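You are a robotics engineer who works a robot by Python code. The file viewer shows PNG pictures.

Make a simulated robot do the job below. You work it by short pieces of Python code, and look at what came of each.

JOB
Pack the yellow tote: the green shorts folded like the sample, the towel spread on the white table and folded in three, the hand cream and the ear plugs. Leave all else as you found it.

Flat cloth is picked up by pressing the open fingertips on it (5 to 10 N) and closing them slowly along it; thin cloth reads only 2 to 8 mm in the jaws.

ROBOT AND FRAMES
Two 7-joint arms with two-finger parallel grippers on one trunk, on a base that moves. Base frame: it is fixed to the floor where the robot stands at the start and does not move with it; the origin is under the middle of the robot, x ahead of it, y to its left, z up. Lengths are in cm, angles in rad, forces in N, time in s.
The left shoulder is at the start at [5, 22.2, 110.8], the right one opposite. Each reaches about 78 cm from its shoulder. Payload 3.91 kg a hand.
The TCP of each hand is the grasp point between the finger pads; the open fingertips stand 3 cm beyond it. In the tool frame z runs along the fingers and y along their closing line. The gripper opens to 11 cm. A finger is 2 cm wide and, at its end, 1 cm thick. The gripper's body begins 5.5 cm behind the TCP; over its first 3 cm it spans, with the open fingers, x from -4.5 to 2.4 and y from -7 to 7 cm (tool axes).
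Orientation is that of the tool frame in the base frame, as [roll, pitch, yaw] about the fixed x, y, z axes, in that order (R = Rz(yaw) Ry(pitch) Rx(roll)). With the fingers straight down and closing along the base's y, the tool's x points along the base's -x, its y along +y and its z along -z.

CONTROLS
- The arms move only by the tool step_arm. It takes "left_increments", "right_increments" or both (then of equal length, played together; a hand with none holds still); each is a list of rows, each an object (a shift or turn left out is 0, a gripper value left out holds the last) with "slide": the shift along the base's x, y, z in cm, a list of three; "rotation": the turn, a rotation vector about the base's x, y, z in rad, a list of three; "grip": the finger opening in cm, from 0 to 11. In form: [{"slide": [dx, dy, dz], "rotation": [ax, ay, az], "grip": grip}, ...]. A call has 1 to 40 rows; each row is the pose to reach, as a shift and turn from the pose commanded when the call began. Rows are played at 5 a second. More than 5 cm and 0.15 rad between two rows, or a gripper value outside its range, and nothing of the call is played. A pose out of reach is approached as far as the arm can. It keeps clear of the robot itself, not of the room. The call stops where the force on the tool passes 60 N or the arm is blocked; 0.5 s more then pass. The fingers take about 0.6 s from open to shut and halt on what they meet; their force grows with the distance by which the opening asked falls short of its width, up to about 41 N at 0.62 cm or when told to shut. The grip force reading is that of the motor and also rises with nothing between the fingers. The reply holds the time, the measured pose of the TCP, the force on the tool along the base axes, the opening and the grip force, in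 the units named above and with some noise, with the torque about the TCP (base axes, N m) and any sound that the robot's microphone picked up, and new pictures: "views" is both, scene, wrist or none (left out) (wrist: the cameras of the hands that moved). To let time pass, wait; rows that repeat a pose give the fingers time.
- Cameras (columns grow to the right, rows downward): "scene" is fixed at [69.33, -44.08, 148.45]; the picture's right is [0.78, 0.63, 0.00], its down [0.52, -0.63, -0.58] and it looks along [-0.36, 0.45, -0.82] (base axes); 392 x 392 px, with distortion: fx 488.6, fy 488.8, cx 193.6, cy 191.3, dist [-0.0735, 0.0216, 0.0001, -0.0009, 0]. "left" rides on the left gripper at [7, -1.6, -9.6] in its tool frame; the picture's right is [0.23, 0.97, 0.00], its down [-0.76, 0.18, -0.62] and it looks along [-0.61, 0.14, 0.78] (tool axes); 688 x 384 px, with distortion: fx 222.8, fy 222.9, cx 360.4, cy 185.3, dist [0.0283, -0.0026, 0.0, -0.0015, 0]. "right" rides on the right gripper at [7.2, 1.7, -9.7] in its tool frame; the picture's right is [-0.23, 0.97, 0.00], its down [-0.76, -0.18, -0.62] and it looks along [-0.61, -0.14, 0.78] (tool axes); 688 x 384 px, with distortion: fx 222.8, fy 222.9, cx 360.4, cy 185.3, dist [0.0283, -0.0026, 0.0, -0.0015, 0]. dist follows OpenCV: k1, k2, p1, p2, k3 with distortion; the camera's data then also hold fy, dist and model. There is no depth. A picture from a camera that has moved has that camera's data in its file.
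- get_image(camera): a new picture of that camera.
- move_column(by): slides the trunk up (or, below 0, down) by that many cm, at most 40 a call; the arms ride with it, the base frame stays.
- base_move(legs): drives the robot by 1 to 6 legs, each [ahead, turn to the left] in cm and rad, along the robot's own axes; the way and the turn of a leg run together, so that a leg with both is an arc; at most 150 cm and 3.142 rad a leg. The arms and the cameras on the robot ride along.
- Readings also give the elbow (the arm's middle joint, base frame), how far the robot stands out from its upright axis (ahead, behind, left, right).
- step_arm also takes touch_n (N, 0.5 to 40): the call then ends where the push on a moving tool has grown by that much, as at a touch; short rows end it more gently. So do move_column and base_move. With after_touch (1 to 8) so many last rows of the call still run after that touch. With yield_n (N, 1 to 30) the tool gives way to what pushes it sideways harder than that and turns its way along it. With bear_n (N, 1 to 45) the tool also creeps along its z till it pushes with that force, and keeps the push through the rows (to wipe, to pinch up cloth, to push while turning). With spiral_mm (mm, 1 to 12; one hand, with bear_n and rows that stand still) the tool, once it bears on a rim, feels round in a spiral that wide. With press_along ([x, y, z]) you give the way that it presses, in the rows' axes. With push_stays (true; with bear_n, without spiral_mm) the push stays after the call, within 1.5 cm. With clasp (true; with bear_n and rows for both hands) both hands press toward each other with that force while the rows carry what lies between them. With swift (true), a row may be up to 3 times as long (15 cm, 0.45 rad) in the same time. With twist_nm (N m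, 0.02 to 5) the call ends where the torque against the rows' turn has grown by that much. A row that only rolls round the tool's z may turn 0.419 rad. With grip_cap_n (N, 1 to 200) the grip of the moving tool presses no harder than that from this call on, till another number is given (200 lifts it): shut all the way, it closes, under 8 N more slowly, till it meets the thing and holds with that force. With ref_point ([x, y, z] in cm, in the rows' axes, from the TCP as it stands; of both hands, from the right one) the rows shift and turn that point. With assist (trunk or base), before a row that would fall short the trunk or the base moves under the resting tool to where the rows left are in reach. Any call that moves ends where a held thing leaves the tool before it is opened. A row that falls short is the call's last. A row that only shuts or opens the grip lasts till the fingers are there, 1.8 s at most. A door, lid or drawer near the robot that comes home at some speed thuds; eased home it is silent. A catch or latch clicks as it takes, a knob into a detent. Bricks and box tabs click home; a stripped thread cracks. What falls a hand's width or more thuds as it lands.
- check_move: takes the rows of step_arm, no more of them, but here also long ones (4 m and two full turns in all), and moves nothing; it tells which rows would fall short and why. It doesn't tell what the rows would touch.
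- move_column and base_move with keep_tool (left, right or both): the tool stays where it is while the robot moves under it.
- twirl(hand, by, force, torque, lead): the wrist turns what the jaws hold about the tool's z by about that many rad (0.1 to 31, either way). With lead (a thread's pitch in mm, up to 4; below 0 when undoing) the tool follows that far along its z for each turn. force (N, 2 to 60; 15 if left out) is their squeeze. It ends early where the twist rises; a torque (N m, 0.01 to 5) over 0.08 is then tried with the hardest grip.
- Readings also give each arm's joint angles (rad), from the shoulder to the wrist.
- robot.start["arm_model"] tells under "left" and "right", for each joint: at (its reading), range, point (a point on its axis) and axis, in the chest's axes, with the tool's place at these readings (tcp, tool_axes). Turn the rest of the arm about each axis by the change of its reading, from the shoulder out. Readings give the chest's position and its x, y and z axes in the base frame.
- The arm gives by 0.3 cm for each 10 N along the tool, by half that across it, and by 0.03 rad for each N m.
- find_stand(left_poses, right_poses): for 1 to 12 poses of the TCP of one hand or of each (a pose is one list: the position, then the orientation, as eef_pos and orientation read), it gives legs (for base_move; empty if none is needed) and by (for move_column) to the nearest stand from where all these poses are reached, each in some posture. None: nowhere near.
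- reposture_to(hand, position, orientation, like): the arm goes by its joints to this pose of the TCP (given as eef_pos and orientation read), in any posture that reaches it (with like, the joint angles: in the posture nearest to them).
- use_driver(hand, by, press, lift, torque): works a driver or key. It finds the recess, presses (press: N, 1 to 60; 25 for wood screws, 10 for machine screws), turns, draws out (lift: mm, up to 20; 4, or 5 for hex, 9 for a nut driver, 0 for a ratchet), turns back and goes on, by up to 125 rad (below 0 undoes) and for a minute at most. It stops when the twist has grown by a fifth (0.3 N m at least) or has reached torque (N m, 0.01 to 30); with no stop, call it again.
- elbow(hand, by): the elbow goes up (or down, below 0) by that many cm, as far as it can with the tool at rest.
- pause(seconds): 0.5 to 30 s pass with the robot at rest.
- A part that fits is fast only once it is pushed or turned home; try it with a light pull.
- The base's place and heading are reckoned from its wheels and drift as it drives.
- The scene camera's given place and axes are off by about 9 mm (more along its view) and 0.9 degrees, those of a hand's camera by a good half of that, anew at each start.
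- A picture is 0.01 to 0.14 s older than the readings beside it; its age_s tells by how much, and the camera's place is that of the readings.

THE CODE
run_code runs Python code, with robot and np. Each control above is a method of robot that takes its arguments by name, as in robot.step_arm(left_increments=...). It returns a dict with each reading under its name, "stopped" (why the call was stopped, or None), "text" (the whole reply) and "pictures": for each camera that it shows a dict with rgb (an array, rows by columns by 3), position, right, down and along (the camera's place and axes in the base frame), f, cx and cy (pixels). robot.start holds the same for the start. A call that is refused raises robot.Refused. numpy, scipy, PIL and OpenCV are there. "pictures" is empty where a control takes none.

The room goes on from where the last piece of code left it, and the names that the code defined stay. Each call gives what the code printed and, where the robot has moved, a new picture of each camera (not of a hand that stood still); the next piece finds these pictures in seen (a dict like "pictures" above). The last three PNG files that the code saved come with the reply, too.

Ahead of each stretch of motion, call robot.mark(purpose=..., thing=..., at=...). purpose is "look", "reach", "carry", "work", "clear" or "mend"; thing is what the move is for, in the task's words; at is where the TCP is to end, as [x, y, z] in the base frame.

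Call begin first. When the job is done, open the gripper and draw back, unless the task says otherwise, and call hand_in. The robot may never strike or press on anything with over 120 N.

Request:
begin()

```text
The code runs in /workdir/runs/start0.
t: 0.0
left_eef_pos: [48.31, 8.19, 103.7]
left_orientation: [-3.14, 0.0, 3.14]
left_ft_force: [0.0, 0.0, 0.0]
left_torque: [0.0, 0.0, 0.0]
left_gripper_width: 11.0
left_grasp_force: 0.1
left_joint angles: [1.888, 0.393, -1.646, 1.419, -1.286, 1.662, -2.115]
left_elbow: [31.9, 31.8, 119.5]
right_eef_pos: [37.24, -27.92, 99.01]
right_orientation: [3.142, 0.0, -3.142]
right_ft_force: [0.0, 0.0, 0.0]
right_torque: [0.0, 0.0, 0.0]
right_gripper_width: 11.0
right_grasp_force: 0.1
right_joint angles: [-0.473, 2.269, 0.457, 2.063, -1.061, 1.197, -2.424]
right_elbow: [15.6, -44.5, 127.6]
trunk travel left (down, up): [-35.0, 13.2]
robot x, y, heading: [0.13, 0.06, 0.003]
stands out: [53.0, 29.0, 38.0, 52.0]
chest position: [-0.0, 0.0, 110.8]
chest axes: [[1.0, 0.0, 0.0], [0.0, 1.0, 0.0], [0.0, 0.0, 1.0]]
at 0 s; pictures: scene, right, left
```

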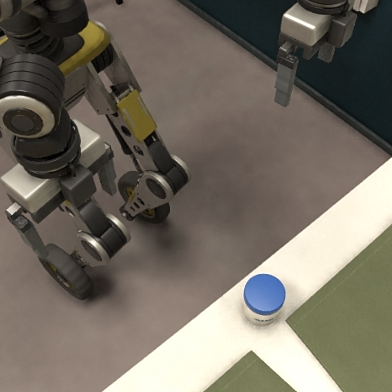

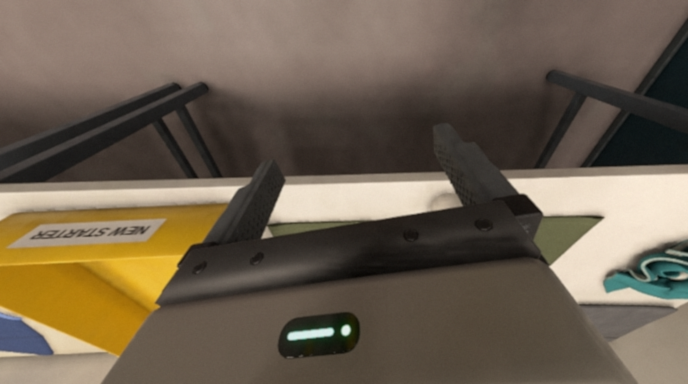

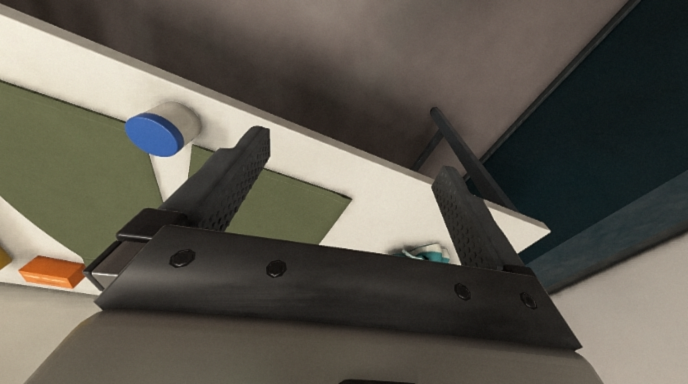

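```python
import cv2, json
from PIL import Image
print(robot.start.keys())
for k,v in robot.start['pictures'].items():
    print(k,{a:(b if a!='rgb' else b.shape) for a,b in v.items()})
print(robot.start['arm_model'])
P=robot.start['pictures']
Image.fromarray(P['scene']['rgb']).resize((1176,1176),Image.LANCZOS).save('s.png')
Image.fromarray(P['left']['rgb'][::-1,::-1]).resize((1376,768),Image.LANCZOS).save('l.png')
Image.fromarray(P['right']['rgb'][::-1,::-1]).resize((1376,768),Image.LANCZOS).save('r.png')
print([m for m in dir(robot) if not m.startswith('_')])
```

```text
dict_keys(['stopped', 'text', 't', 'left_eef_pos', 'left_orientation', 'left_ft_force', 'left_torque', 'left_gripper_width', 'left_grasp_force', 'left_joint angles', 'left_elbow', 'right_eef_pos', 'right_orientation', 'right_ft_force', 'right_torque', 'right_gripper_width', 'right_grasp_force', 'right_joint angles', 'right_elbow', 'trunk travel left (down, up)', 'robot x, y, heading', 'stands out', 'chest position', 'chest axes', 'pictures', 'arm_model'])
scene {'position': array([ 69.33, -44.08, 148.45]), 'right': array([0.7753, 0.6316, 0.    ]), 'down': array([ 0.5161, -0.6335, -0.5765]), 'along': array([-0.3641,  0.447 , -0.8171]), 'f': 488.6, 'cx': 193.6, 'cy': 191.3, 'fy': 488.8, 'dist': array([-0.0735,  0.0216,  0.0001, -0.0009,  0.    ]), 'model': 'radial', 'age_s': 0.029, 'rgb': (392, 392, 3)}
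right {'position': array([ 30.07, -26.28, 108.77]), 'right': array([ 2.265e-01,  9.740e-01, -5.000e-04]), 'down': array([ 0.7615, -0.1768,  0.6236]), 'along': array([ 0.6073, -0.1416, -0.7818]), 'f': 222.8, 'cx': 360.4, 'cy': 185.3, 'fy': 222.9, 'dist': array([ 0.0283, -0.0026,  0.    , -0.0015,  0.    ]), 'model': 'radial', 'age_s': 0.017, 'rgb': (384, 688, 3)}
left {'position': array([ 41.28,   6.64, 113.3 ]), 'right': array([-0.2287,  0.9735, -0.0022]), 'down': array([0.7612, 0.1802, 0.6229]), 'along': array([ 0.6068,  0.1408, -0.7823]), 'f': 222.8, 'cx': 360.4, 'cy': 185.3, 'fy': 222.9, 'dist': array([ 0.0283, -0.0026,  0.    , -0.0015,  0.    ]), 'model': 'radial', 'age_s': 0.015, 'rgb': (384, 688, 3)}
{'left': {'at': [1.88897, 0.39218, -1.64515, 1.41895, -1.28666, 1.66103, -2.11464], 'range': [[-1.15192, 2.96706], [-0.40143, 2.56563], [-2.56563, 2.56563], [0.03491, 2.51327], [-2.86234, 2.86234], [-2.00713, 2.00713], [-3.00197, 3.00197]], 'point': [[5.0, 15.78, 0.0], [5.0, 22.22, 0.0], [12.84, 25.64, 2.58], [31.89, 31.76, 8.7], [38.24, 24.93, 10.1], [48.3, 8.22, 11.9], [48.3, 8.21, 6.4]], 'axis': [[0.0, -1.0, 0.0], [-0.3128, 0.0, 0.9498], [-0.8777, -0.3823, -0.289], [0.285, 0.0686, -0.9561], [-0.5137, 0.853, -0.0919], [0.8567, 0.5158, -0.0008], [-0.0002, 0.002, 1.0]], 'slides': [False, False, False, False, False, False, False], 'tcp': [48.31, 8.19, -7.1], 'tool_axes': [[-1.0, 0.0019, -0.0002], [0.0019, 1.0, -0.002], [0.0002, -0.002, -1.0]]}, 'right': {'at': [-0.47298, 2.26893, 0.45745, 2.06228, -1.06151, 1.19782, -2.42461], 'range': [[-1.15192, 2.96706], [-0.40143, 2.56563], [-2.56563, 2.56563], [0.03491, 2.51327], [-2.86234, 2.86234], [-2.00713, 2.00713], [-3.00197, 3.00197]], 'point': [[5.0, -15.78, 0.0], [5.0, -22.22, 0.0], [7.61, -29.06, 5.11], [15.62, -44.45, 16.81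], [23.5, -39.9, 14.36], [37.25, -27.92, 7.21], [37.25, -27.92, 1.71]], 'axis': [[0.0, -1.0, 0.0], [-0.8902, 0.0, 0.4556], [0.2928, -0.7661, 0.5722], [-0.0799, 0.5767, 0.813], [0.7019, 0.6118, -0.3649], [-0.657, 0.7539, 0.0003], [-0.0007, -0.0002, -1.0]], 'slides': [False, False, False, False, False, False, False], 'tcp': [37.24, -27.92, -11.79], 'tool_axes': [[-1.0, 0.0001, 0.0007], [0.0001, 1.0, -0.0002], [-0.0007, -0.0002, -1.0]]}}
['Refused', 'start']
at 0 s; pictures: s.png, l.png, r.png
```

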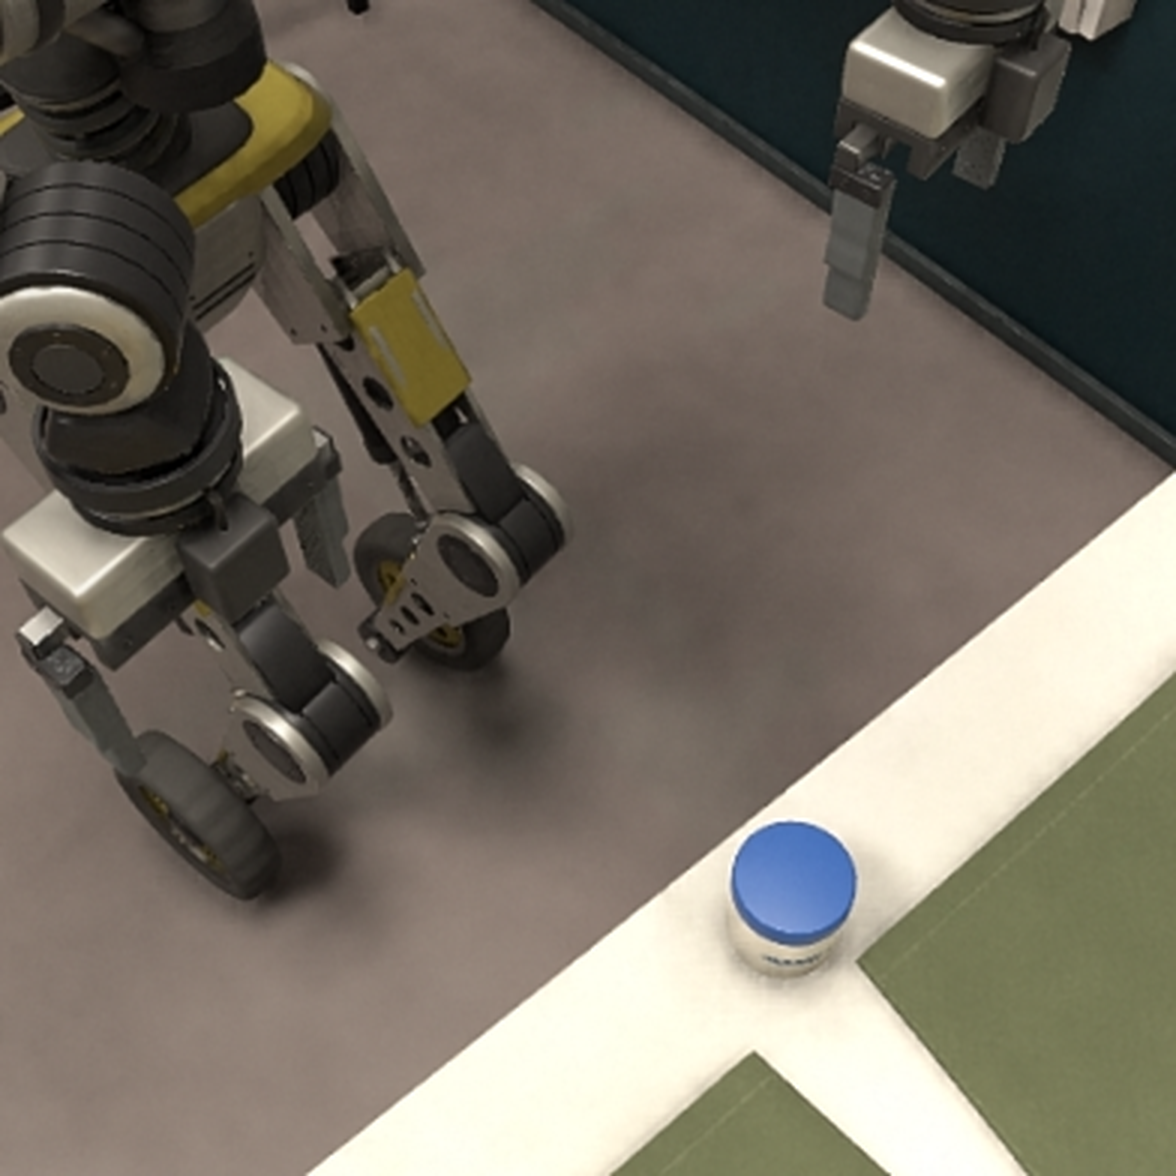

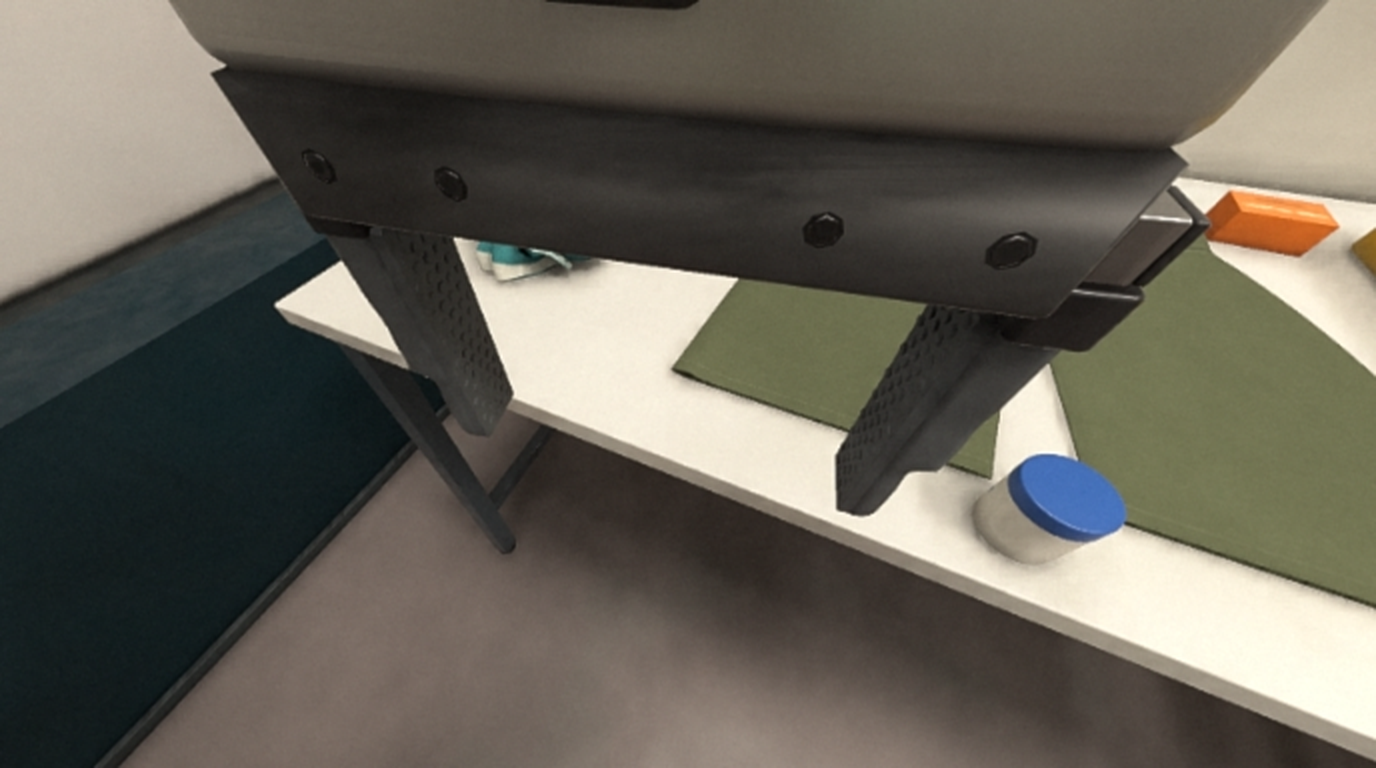

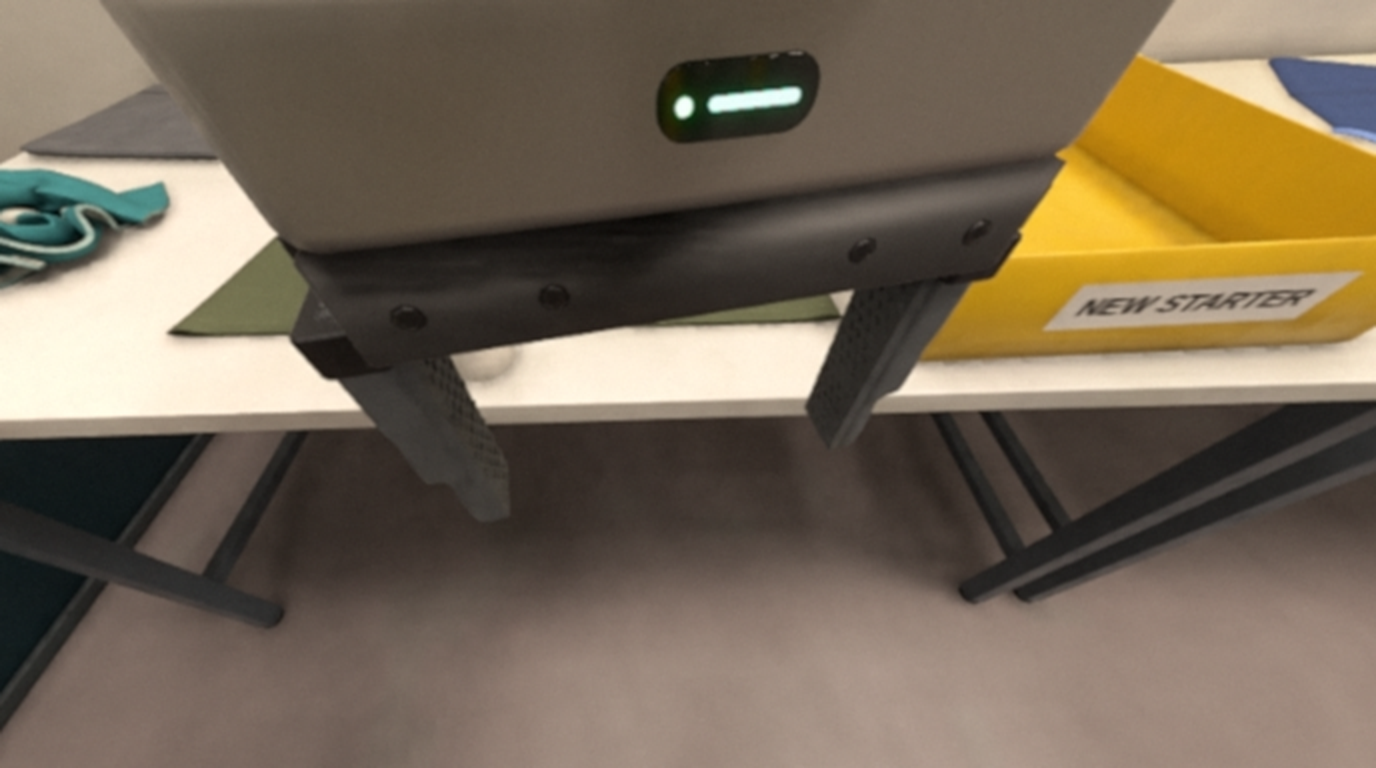

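```python
from scipy.spatial.transform import Rotation as Rot
def K(p): return np.array([[p['f'],0,p['cx']],[0,p.get('fy',p['f']),p['cy']],[0,0,1]])
def Rc(p): return np.array([p['right'],p['down'],p['along']])
def ray(p,u,v):
    x=cv2.undistortPointsIter(np.array([[[u,v]]],float),K(p),np.array(p['dist'],float),None,None,(3,100,1e-10))[0,0]
    d=Rc(p).T@np.array([x[0],x[1],1]); return d/np.linalg.norm(d)
def onz(p,u,v,z):
    d=ray(p,u,v); o=np.array(p['position']); return o+d*(z-o[2])/d[2]
def proj(p,X):
    X=np.asarray(X,float); c=(X-np.array(p['position']))@Rc(p).T
    x=c[...,0]/c[...,2]; y=c[...,1]/c[...,2]; k1,k2,p1,p2,k3=p['dist']; r2=x*x+y*y
    f=1+k1*r2+k2*r2**2+k3*r2**3
    xd=x*f+2*p1*x*y+p2*(r2+2*x*x); yd=y*f+p1*(r2+2*y*y)+2*p2*x*y
    u=p['f']*xd+p['cx']; v=p.get('fy',p['f'])*yd+p['cy']
    bad=(c[...,2]<=0.1)|(r2>6)
    return np.stack([np.where(bad,-1e4,u),np.where(bad,-1e4,v)],-1)
def tri(obs):
    A=np.zeros((3,3));b=np.zeros(3)
    for p,u,v in obs:
        d=ray(p,u,v);M=np.eye(3)-np.outer(d,d);A+=M;b+=M@np.array(p['position'])
    X=np.linalg.solve(A,b)
    return X,[np.round(proj(p,X)-[u,v],1) for p,u,v in obs]
def fl(u,v,s=2): return (687-((u+.5)/s-.5),383-((v+.5)/s-.5))
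def sc(u,v,s=3): return ((u+.5)/s-.5,(v+.5)/s-.5)
def saveflip(p,name,s=2):
    Image.fromarray(p['rgb'][::-1,::-1]).resize((688*s,384*s),Image.LANCZOS).save(name)
def ortho(p,z,x0,x1,y0,y1,s=8,grid=10,name=None):
    # up = +x, left = +y
    xs=x1-(np.arange(int((x1-x0)*s))+.5)/s; ys=y1-(np.arange(int((y1-y0)*s))+.5)/s
    X,Y=np.meshgrid(xs,ys,indexing='ij')
    uv=proj(p,np.stack([X,Y,np.full_like(X,z)],-1)).astype(np.float32)
    im=cv2.remap(p['rgb'],uv[...,0],uv[...,1],cv2.INTER_CUBIC)
    if grid:
        ov=im.copy()
        for x in np.arange(np.ceil(x0/grid)*grid,x1,grid):
            r=int((x1-x)*s); cv2.line(ov,(0,r),(ov.shape[1],r),(255,0,0),1)
        for y in np.arange(np.ceil(y0/grid)*grid,y1,grid):
            c=int((y1-y)*s); cv2.line(ov,(c,0),(c,ov.shape[0]),(255,0,0),1)
        im=cv2.addWeighted(im,.7,ov,.3,0)
        for x in np.arange(np.ceil(x0/grid)*grid,x1,grid):
            cv2.putText(im,'%g'%x,(2,int((x1-x)*s)-2),0,.45,(255,0,255),1)
        for y in np.arange(np.ceil(y0/grid)*grid,y1,grid):
            cv2.putText(im,'%g'%y,(int((y1-y)*s)+2,12),0,.45,(255,0,255),1)
    if name: Image.fromarray(im).save(name)
    return im
S0,L0,R0=P['scene'],P['left'],P['right']
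print(tri([(S0,*sc(857,962)),(L0,*fl(992,477))]))
print(tri([(S0,*sc(794,878)),(L0,*fl(1073,495))]))
print(tri([(R0,*fl(170,332)),(L0,*fl(673,369))]))
```

```text
(array([ 64.14882488, -16.02706238,  80.84340596]), [array([ 3.5, -0.1]), array([-2.3, -2.8])])
(array([ 60.10542142, -16.82515975,  86.3280416 ]), [array([3. , 0.1]), array([-2.7, -2.9])])
(array([72.25158863, 11.84049476, 78.23340834]), [array([-0.2,  0.9]), array([ 0.4, -0.8])])
at 0 s; pictures: none, as the robot has not moved
```

```python
a=ortho(L0,79,40,140,-100,90,s=6,name='a.png');b=ortho(R0,79,40,140,-130,90,s=6,name='b.png');c=ortho(S0,79,40,90,-50,20,s=10,name='c.png')
```

```text
at 0 s; pictures: a.png, b.png, c.png
```

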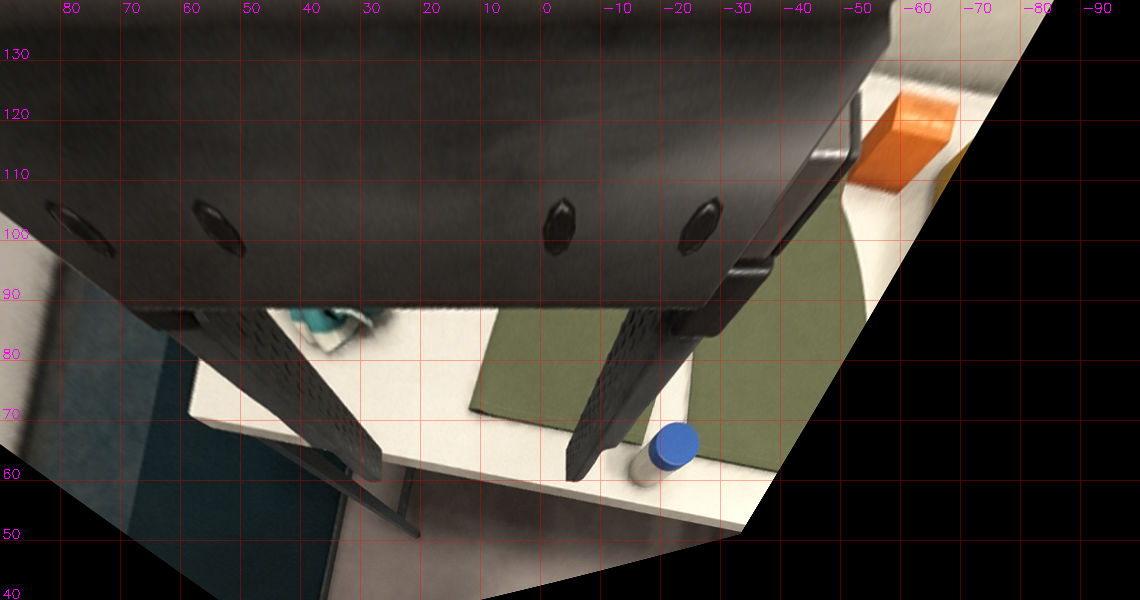

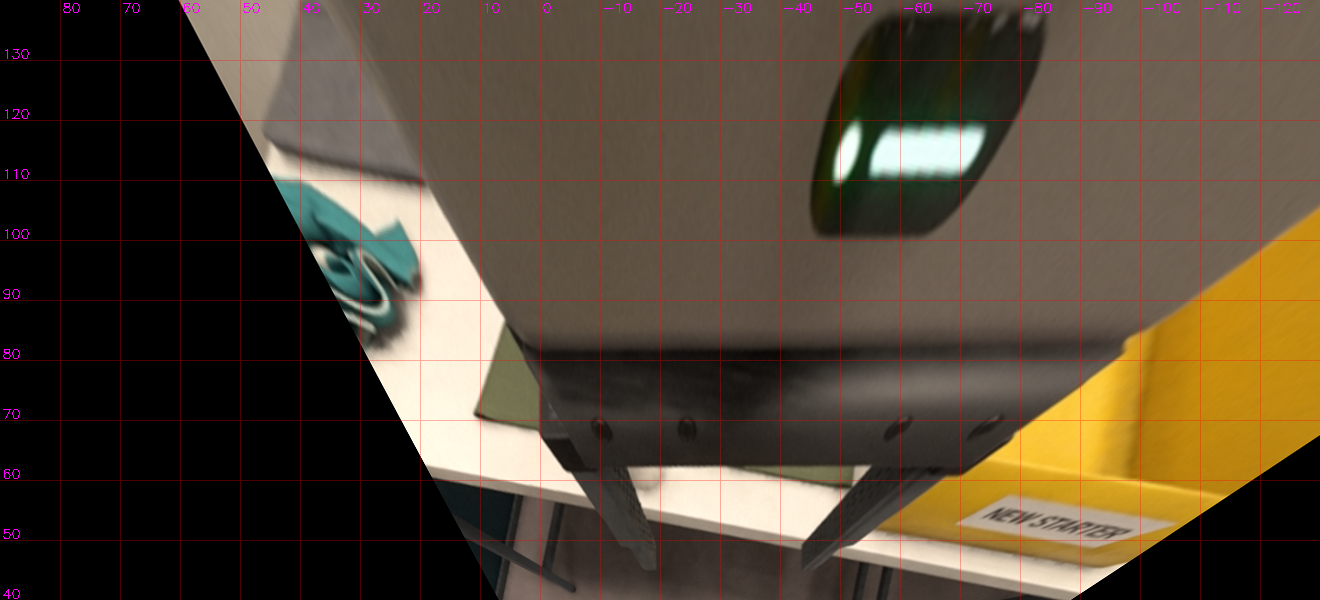

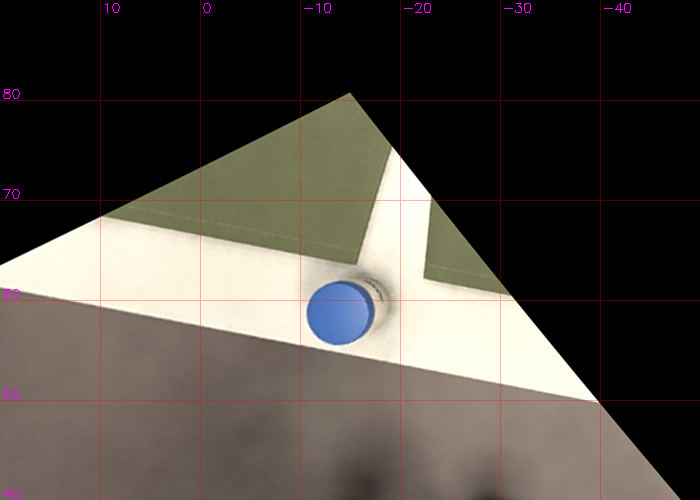

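```python
from scipy.interpolate import PchipInterpolator
ST=dict(robot.start)
def upd(r):
    for k,v in r.items():
        if k not in('pictures',): ST[k]=v
    return r
def pos(h): return np.array(ST[h+'_eef_pos'],float)
def ori(h): return Rot.from_euler('xyz',ST[h+'_orientation'])
RD=Rot.from_matrix(np.diag([-1.,1,-1]))
def R_(yaw=0,pitch=0,roll=0,head=0):
    # fingers down, spun by yaw; then tipped forward by pitch / to the left by roll, in a frame with heading head
    return Rot.from_euler('z',head)*Rot.from_euler('x',roll)*Rot.from_euler('y',-pitch)*Rot.from_euler('z',yaw)*RD
def dense(h,wps,p0=None,R0_=None,g0=None,n=400):
    p0=pos(h) if p0 is None else np.array(p0,float); Rs=ori(h) if R0_ is None else R0_
    g0=ST[h+'_gripper_width'] if g0 is None else g0
    ps=[p0];rs=[Rs];gs=[g0]
    for w in wps:
        ps.append(np.array(w[0],float) if w[0] is not None else ps[-1]); rs.append(w[1] if len(w)>1 and w[1] is not None else rs[-1]); gs.append(w[2] if len(w)>2 and w[2] is not None else gs[-1])
    return np.array(ps),rs,np.array(gs,float)
def mkrows(plan,v=4.0,w=0.12,smooth=True,nmin=2):
    D={h:dense(h,wp) for h,wp in plan.items()}
    m=len(next(iter(plan.values())))
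    seg=np.zeros(m)
    for h,(ps,rs,gs) in D.items():
        for i in range(m):
            seg[i]=max(seg[i],np.linalg.norm(ps[i+1]-ps[i])/v,(rs[i+1]*rs[i].inv()).magnitude()/w,0.05)
    T=np.r_[0,np.cumsum(seg)]
    N=max(nmin,int(np.ceil(T[-1]))+1)
    while True:
        # ease at both ends
        sp=np.ones(N); 
        if N>=4: sp[0]=sp[-1]=.5
        tt=np.cumsum(sp)/sp.sum()*T[-1]
        out={};ok=True
        for h,(ps,rs,gs) in D.items():
            Pp=PchipInterpolator(T,ps)(tt) if smooth and m>1 else np.stack([np.interp(tt,T,ps[:,k]) for k in range(3)],1)
            G=np.interp(tt,T,gs); rows=[];lp=ps[0];lr=rs[0]
            usegrip=any(len(x)>2 and x[2] is not None for x in plan[h])
            for t,p,g in zip(tt,Pp,G):
                i=min(m-1,np.searchsorted(T,t-1e-9)-1); f=(t-T[i])/seg[i]
                r=Rot.from_rotvec((rs[i+1]*rs[i].inv()).as_rotvec()*f)*rs[i]
                if np.linalg.norm(p-lp)>4.9 or (r*lr.inv()).magnitude()>.147: ok=False
                lp,lr=p,r
                row={'slide':[float(x) for x in p-ps[0]],'rotation':[float(x) for x in (r*rs[0].inv()).as_rotvec()]}
                if usegrip: row['grip']=float(np.clip(g,0,11))
                rows.append(row)
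            out[h+'_increments']=rows
        if ok: return out
        N+=1
def brief(r):
    s='t %.1f stop=%s'%(r['t'],r['stopped'])
    for h in('left','right'):
        if h+'_eef_pos' in r: s+='\n %s p%s o%s F%s w%s gf%s'%(h,r[h+'_eef_pos'],r[h+'_orientation'],r[h+'_ft_force'],r[h+'_gripper_width'],r[h+'_grasp_force'])
    known=('t:','left_','right_','trunk','robot x','stands','chest')
    for l in r['text'].split('\n'):
        if l.strip() and not l.startswith(known): s+='\n  | '+l
    print(s)
def go(left=None,right=None,v=4.0,w=0.12,smooth=True,check=False,hold=0,**kw):
    plan={}
    if left is not None: plan['left']=left
    if right is not None: plan['right']=right
    rows=mkrows(plan,v,w,smooth)
    for k in rows: rows[k]+= [dict(rows[k][-1]) for _ in range(hold)]
    if check:
        r=robot.check_move(**rows); print(len(next(iter(rows.values()))),'rows;',r['text']); return r
    r=upd(robot.step_arm(**rows,**kw)); brief(r); return r
TH=-0.188
go(left=[([50,18,128],R_(0,.35,0,TH))],right=[([45,-38,128],R_(0,.35,0,TH))],check=True)
```

```text
9 rows; every row is in reach
at 0 s; pictures: scene
```

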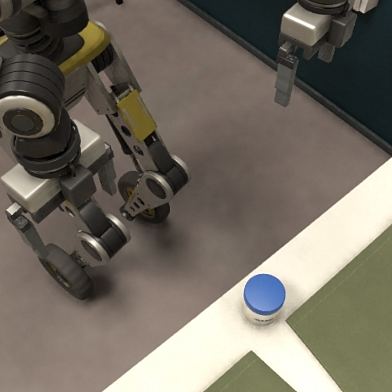

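```python
robot.mark(purpose='look',thing='the white table with shorts, sample, towel and tote',at=[50,18,128])
r=go(left=[([50,18,128],R_(0,.35,0,TH))],right=[([45,-38,128],R_(0,.35,0,TH))])
L1=robot.get_image(camera='left');R1=robot.get_image(camera='right')
print(type(L1),L1.keys())
def pic(c):
    r=robot.get_image(camera=c)
    return r['pictures'][c] if 'pictures' in r else r
L1=pic('left');R1=pic('right')
saveflip(L1,'l.png');saveflip(R1,'r.png')
```

```text
t 2.5 stop=None
 left p[50.05, 18.01, 128.08] o[3.141, 0.349, 2.953] F[-1.8, 0.9, -0.3] w11.0 gf0.0
 right p[45.0, -38.03, 128.03] o[3.14, 0.349, 2.951] F[0.6, -0.6, -0.4] w11.0 gf0.0
  | left joints allow a turn about the tool's z of: [0.349, -5.76]
  | right joints allow a turn about the tool's z of: [5.76, -0.175]
<class 'dict'> dict_keys(['stopped', 'text', 'taken', 'pictures'])
at 2 s; pictures: scene, right, left, l.png, r.png
```

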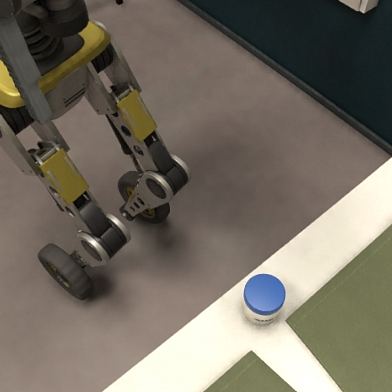

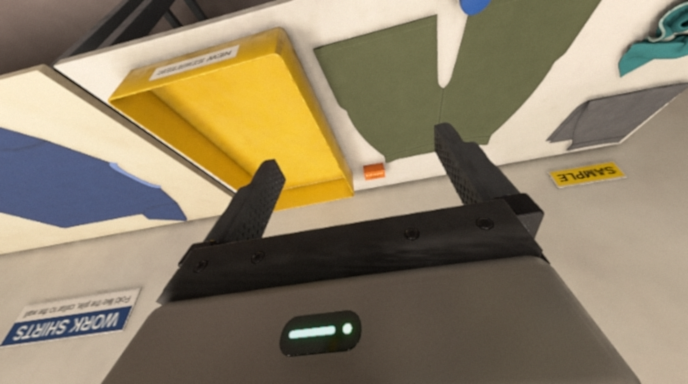

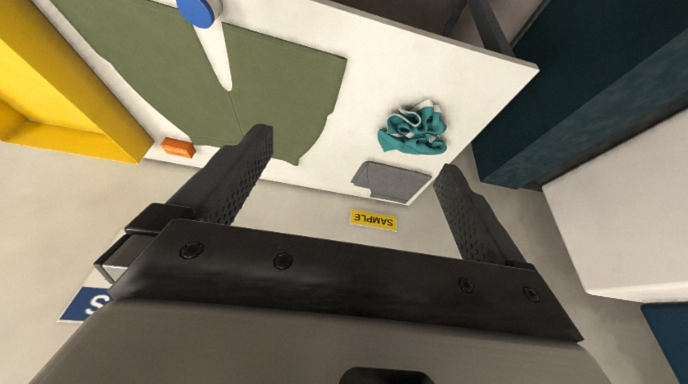

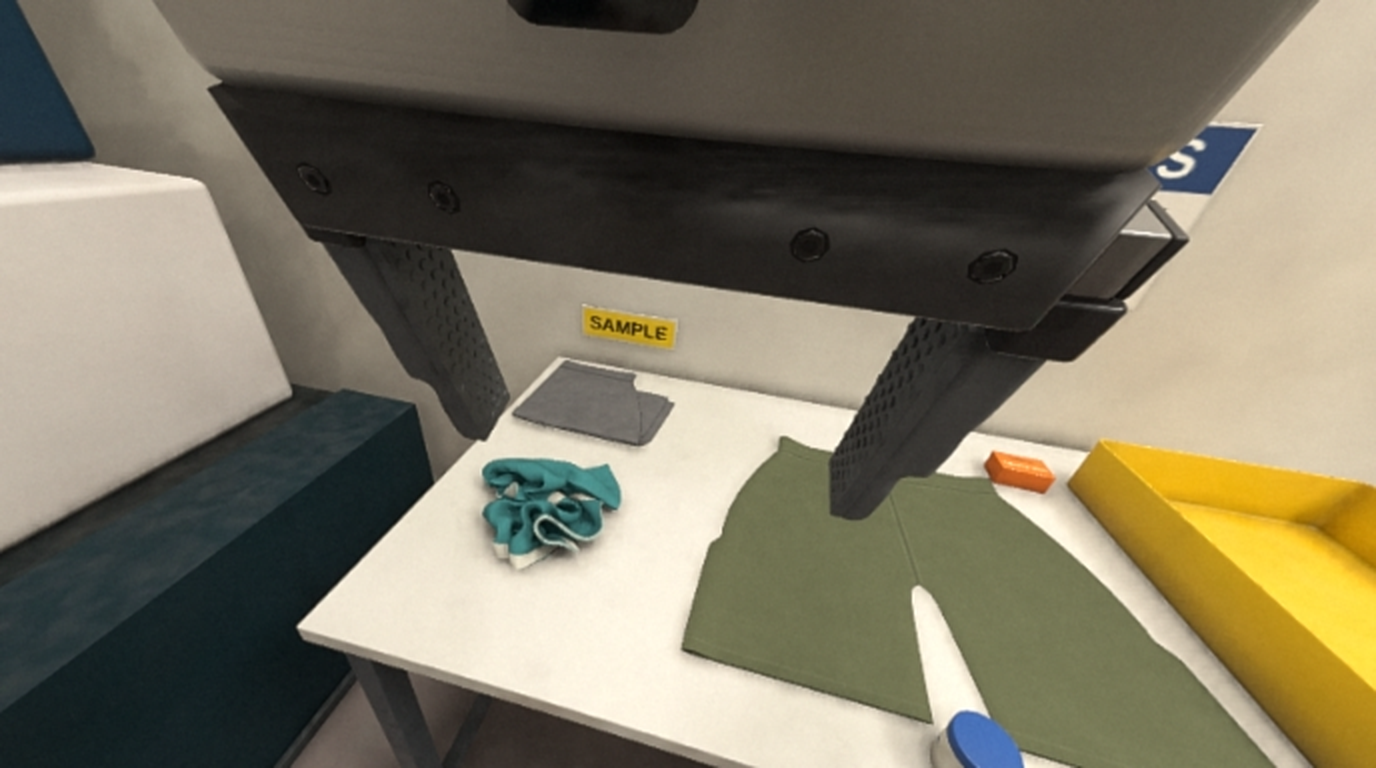

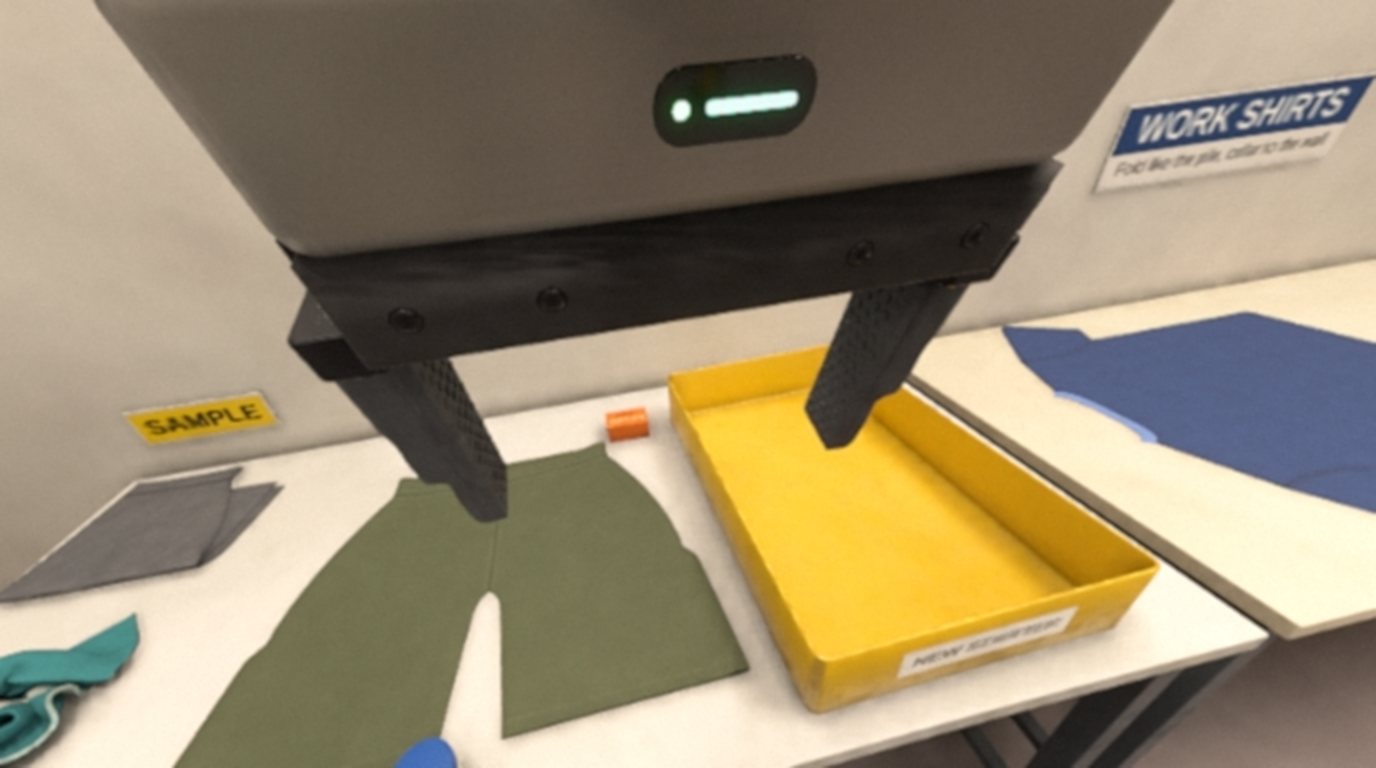

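```python
for nm,o in {
 'waistL':[(L1,*fl(780,437)),(R1,*fl(400,479))],
 'waistR':[(L1,*fl(993,481)),(R1,*fl(604,443))],
 'crotch':[(L1,*fl(918,586)),(R1,*fl(490,592))],
 'hemLout':[(L1,*fl(682,648)),(L0,*fl(673,369)),(R0,*fl(170,332))],
 'hemLin':[(L1,*fl(932,722)),(L0,*fl(992,477)),(S0,*sc(857,962))],
 'hemRin':[(R1,*fl(502,738)),(S0,*sc(755,1052))],
 'hemRout':[(R1,*fl(749,669)),(R0,*fl(840,318))],
 'tableFL':[(L1,*fl(298,627)),(L0,*fl(275,305))],
 'tableBL':[(L1,*fl(559,357)),(R1,*fl(134,482))],
 'toteBLtop':[(L1,*fl(1101,440)),(R1,*fl(669,376))],
 'sampleFL':[(L1,*fl(512,414)),(R0,*fl(22,150))],
}.items(): print(nm,*tri(o))
def crop(p,u0,v0,u1,v1,s,name):
    # coordinates in the flipped x2 picture
    im=p['rgb'][::-1,::-1][v0//2:v1//2,u0//2:u1//2]
    Image.fromarray(im).resize((im.shape[1]*s,im.shape[0]*s),Image.LANCZOS).save(name)
crop(L1,460,320,720,600,8,'a.png')
crop(R1,0,430,320,630,8,'b.png')
crop(L1,940,420,1120,520,10,'c.png')
```

```text
waistL [116.89615972 -10.87735431  79.31577231] [array([ 0.1, -0.5]), array([0.1, 0.5])]
waistR [107.30006926 -49.52822338  80.06745098] [array([ 0.1, -0.7]), array([0.2, 0.7])]
crotch [ 83.5001816  -24.45264274  78.53427932] [array([-0. , -0.3]), array([0. , 0.3])]
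hemLout [71.50710748 11.34469705 78.82723485] [array([1. , 0.8]), array([-1.3, -1.9]), array([1.2, 1. ])]
hemLin [ 64.29963575 -15.97780766  80.85209871] [array([-1.1, -1.7]), array([-1.8, -1.9]), array([4.6, 0.3])]
hemRin [ 62.5027123  -24.0443589   82.23725875] [array([ 3.2, -0.5]), array([-3.4,  3.2])]
hemRout [ 58.53309176 -51.77245544  79.03211945] [array([0.2, 0.1]), array([-0.3, -0.1])]
tableFL [70.26092035 57.21582331 79.67159658] [array([0., 0.]), array([-0., -0.])]
tableBL [148.21321174  42.84434566  77.07914232] [array([ 0.1, -0.8]), array([0.3, 1. ])]
toteBLtop [109.69199647 -65.82360278  89.83547439] [array([ 0.2, -1. ]), array([0.2, 0.8])]
sampleFL [118.39022607  46.6372535   78.5213564 ] [array([ 0.2, -0.3]), array([-0.2,  0.5])]
at 2 s; pictures: a.png, b.png, c.png
```

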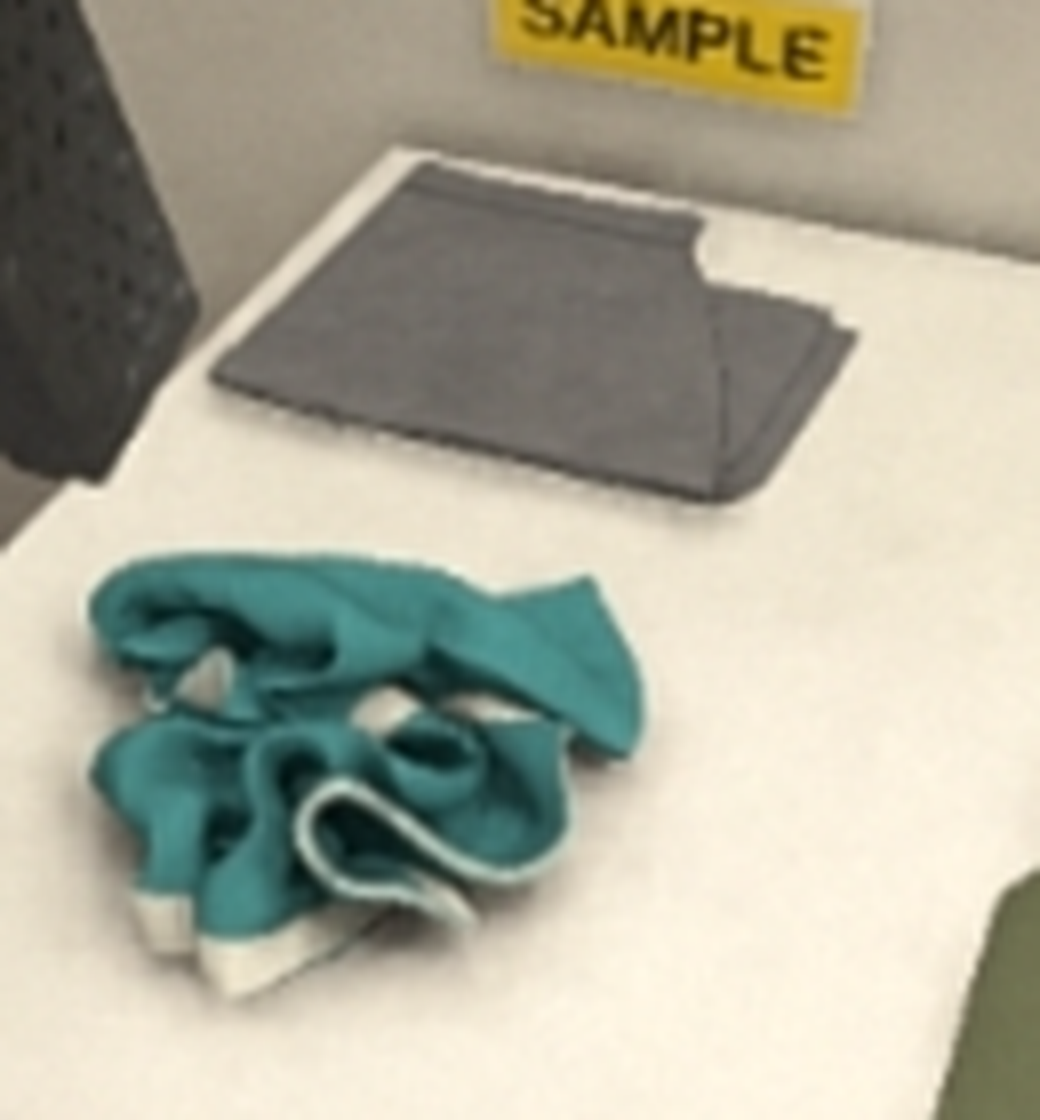

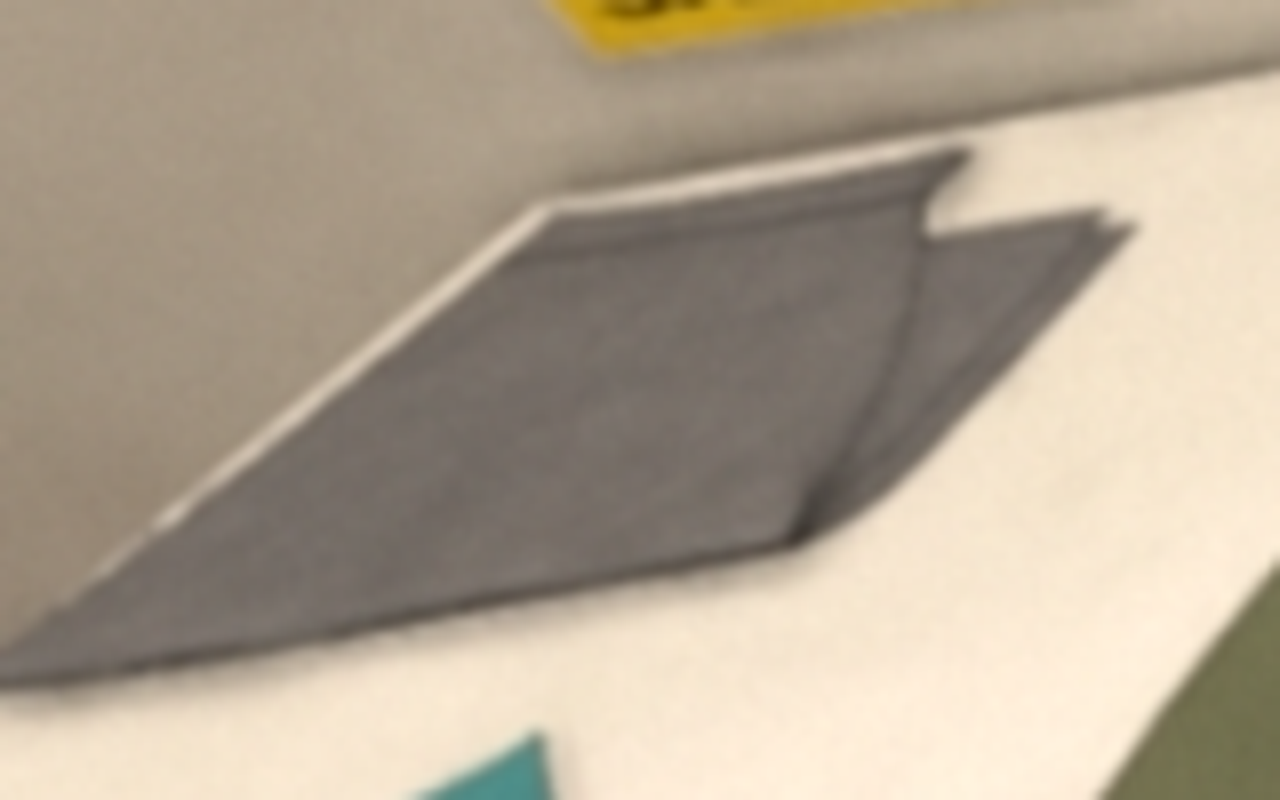

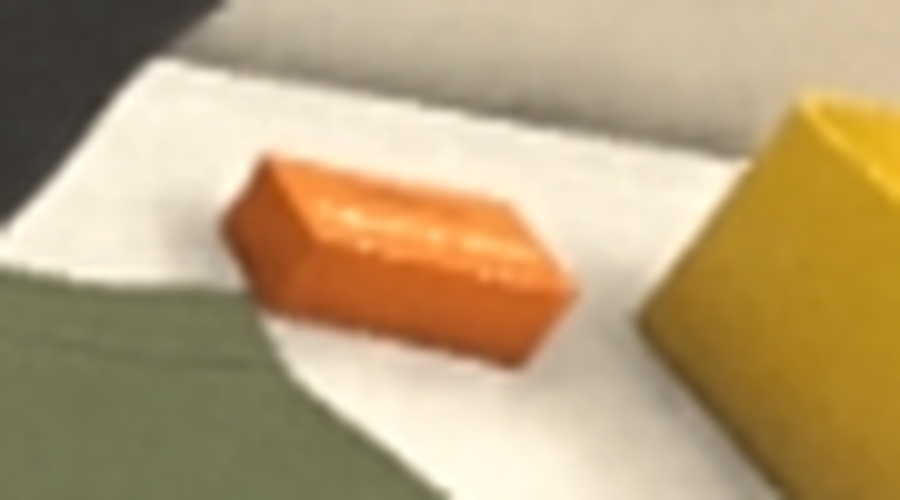

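```python
ZT=79.0
# table frame: a = depth from the front edge, b = along it to the left
O=np.array([58.3,0.0]); TH=-0.19
def ea(): return np.array([np.cos(TH),np.sin(TH)])
def eb(): return np.array([-np.sin(TH),np.cos(TH)])
def W(a,b,z): 
    q=O+a*ea()+b*eb(); return np.array([q[0],q[1],z])
def Tb(X): 
    d=np.asarray(X)[:2]-O; return np.round([d@ea(),d@eb()]+list(np.asarray(X)[2:3]),2)
def omap(p,z,a0,a1,b0,b1,s=8,grid=10,name=None,gain=1):
    As=a1-(np.arange(int((a1-a0)*s))+.5)/s; Bs=b1-(np.arange(int((b1-b0)*s))+.5)/s
    A,B=np.meshgrid(As,Bs,indexing='ij')
    XY=O+A[...,None]*ea()+B[...,None]*eb()
    uv=proj(p,np.concatenate([XY,np.full_like(A,z)[...,None]],-1)).astype(np.float32)
    im=cv2.remap(p['rgb'],uv[...,0],uv[...,1],cv2.INTER_CUBIC)
    if gain!=1: im=np.clip(im*float(gain),0,255).astype(np.uint8)
    if grid:
        ov=im.copy()
        ga=np.arange(np.ceil(a0/grid)*grid,a1,grid);gb=np.arange(np.ceil(b0/grid)*grid,b1,grid)
        for x in ga: r=int((a1-x)*s); cv2.line(ov,(0,r),(ov.shape[1],r),(255,0,0),1)
        for y in gb: c=int((b1-y)*s); cv2.line(ov,(c,0),(c,ov.shape[0]),(255,0,0),1)
        im=cv2.addWeighted(im,.72,ov,.28,0)
        for x in ga: cv2.putText(im,'%g'%x,(2,int((a1-x)*s)-2),0,.45,(255,0,255),1)
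        for y in gb: cv2.putText(im,'%g'%y,(int((b1-y)*s)+2,12),0,.45,(255,0,255),1)
    if name: Image.fromarray(im).save(name)
    return im
omap(L1,ZT,-10,90,-90,70,s=9,name='a.png');omap(R1,ZT,-10,90,-130,50,s=8,name='b.png')
print(Tb([0,0]))
```

```text
[-57.25 -11.01]
at 2 s; pictures: a.png, b.png
```

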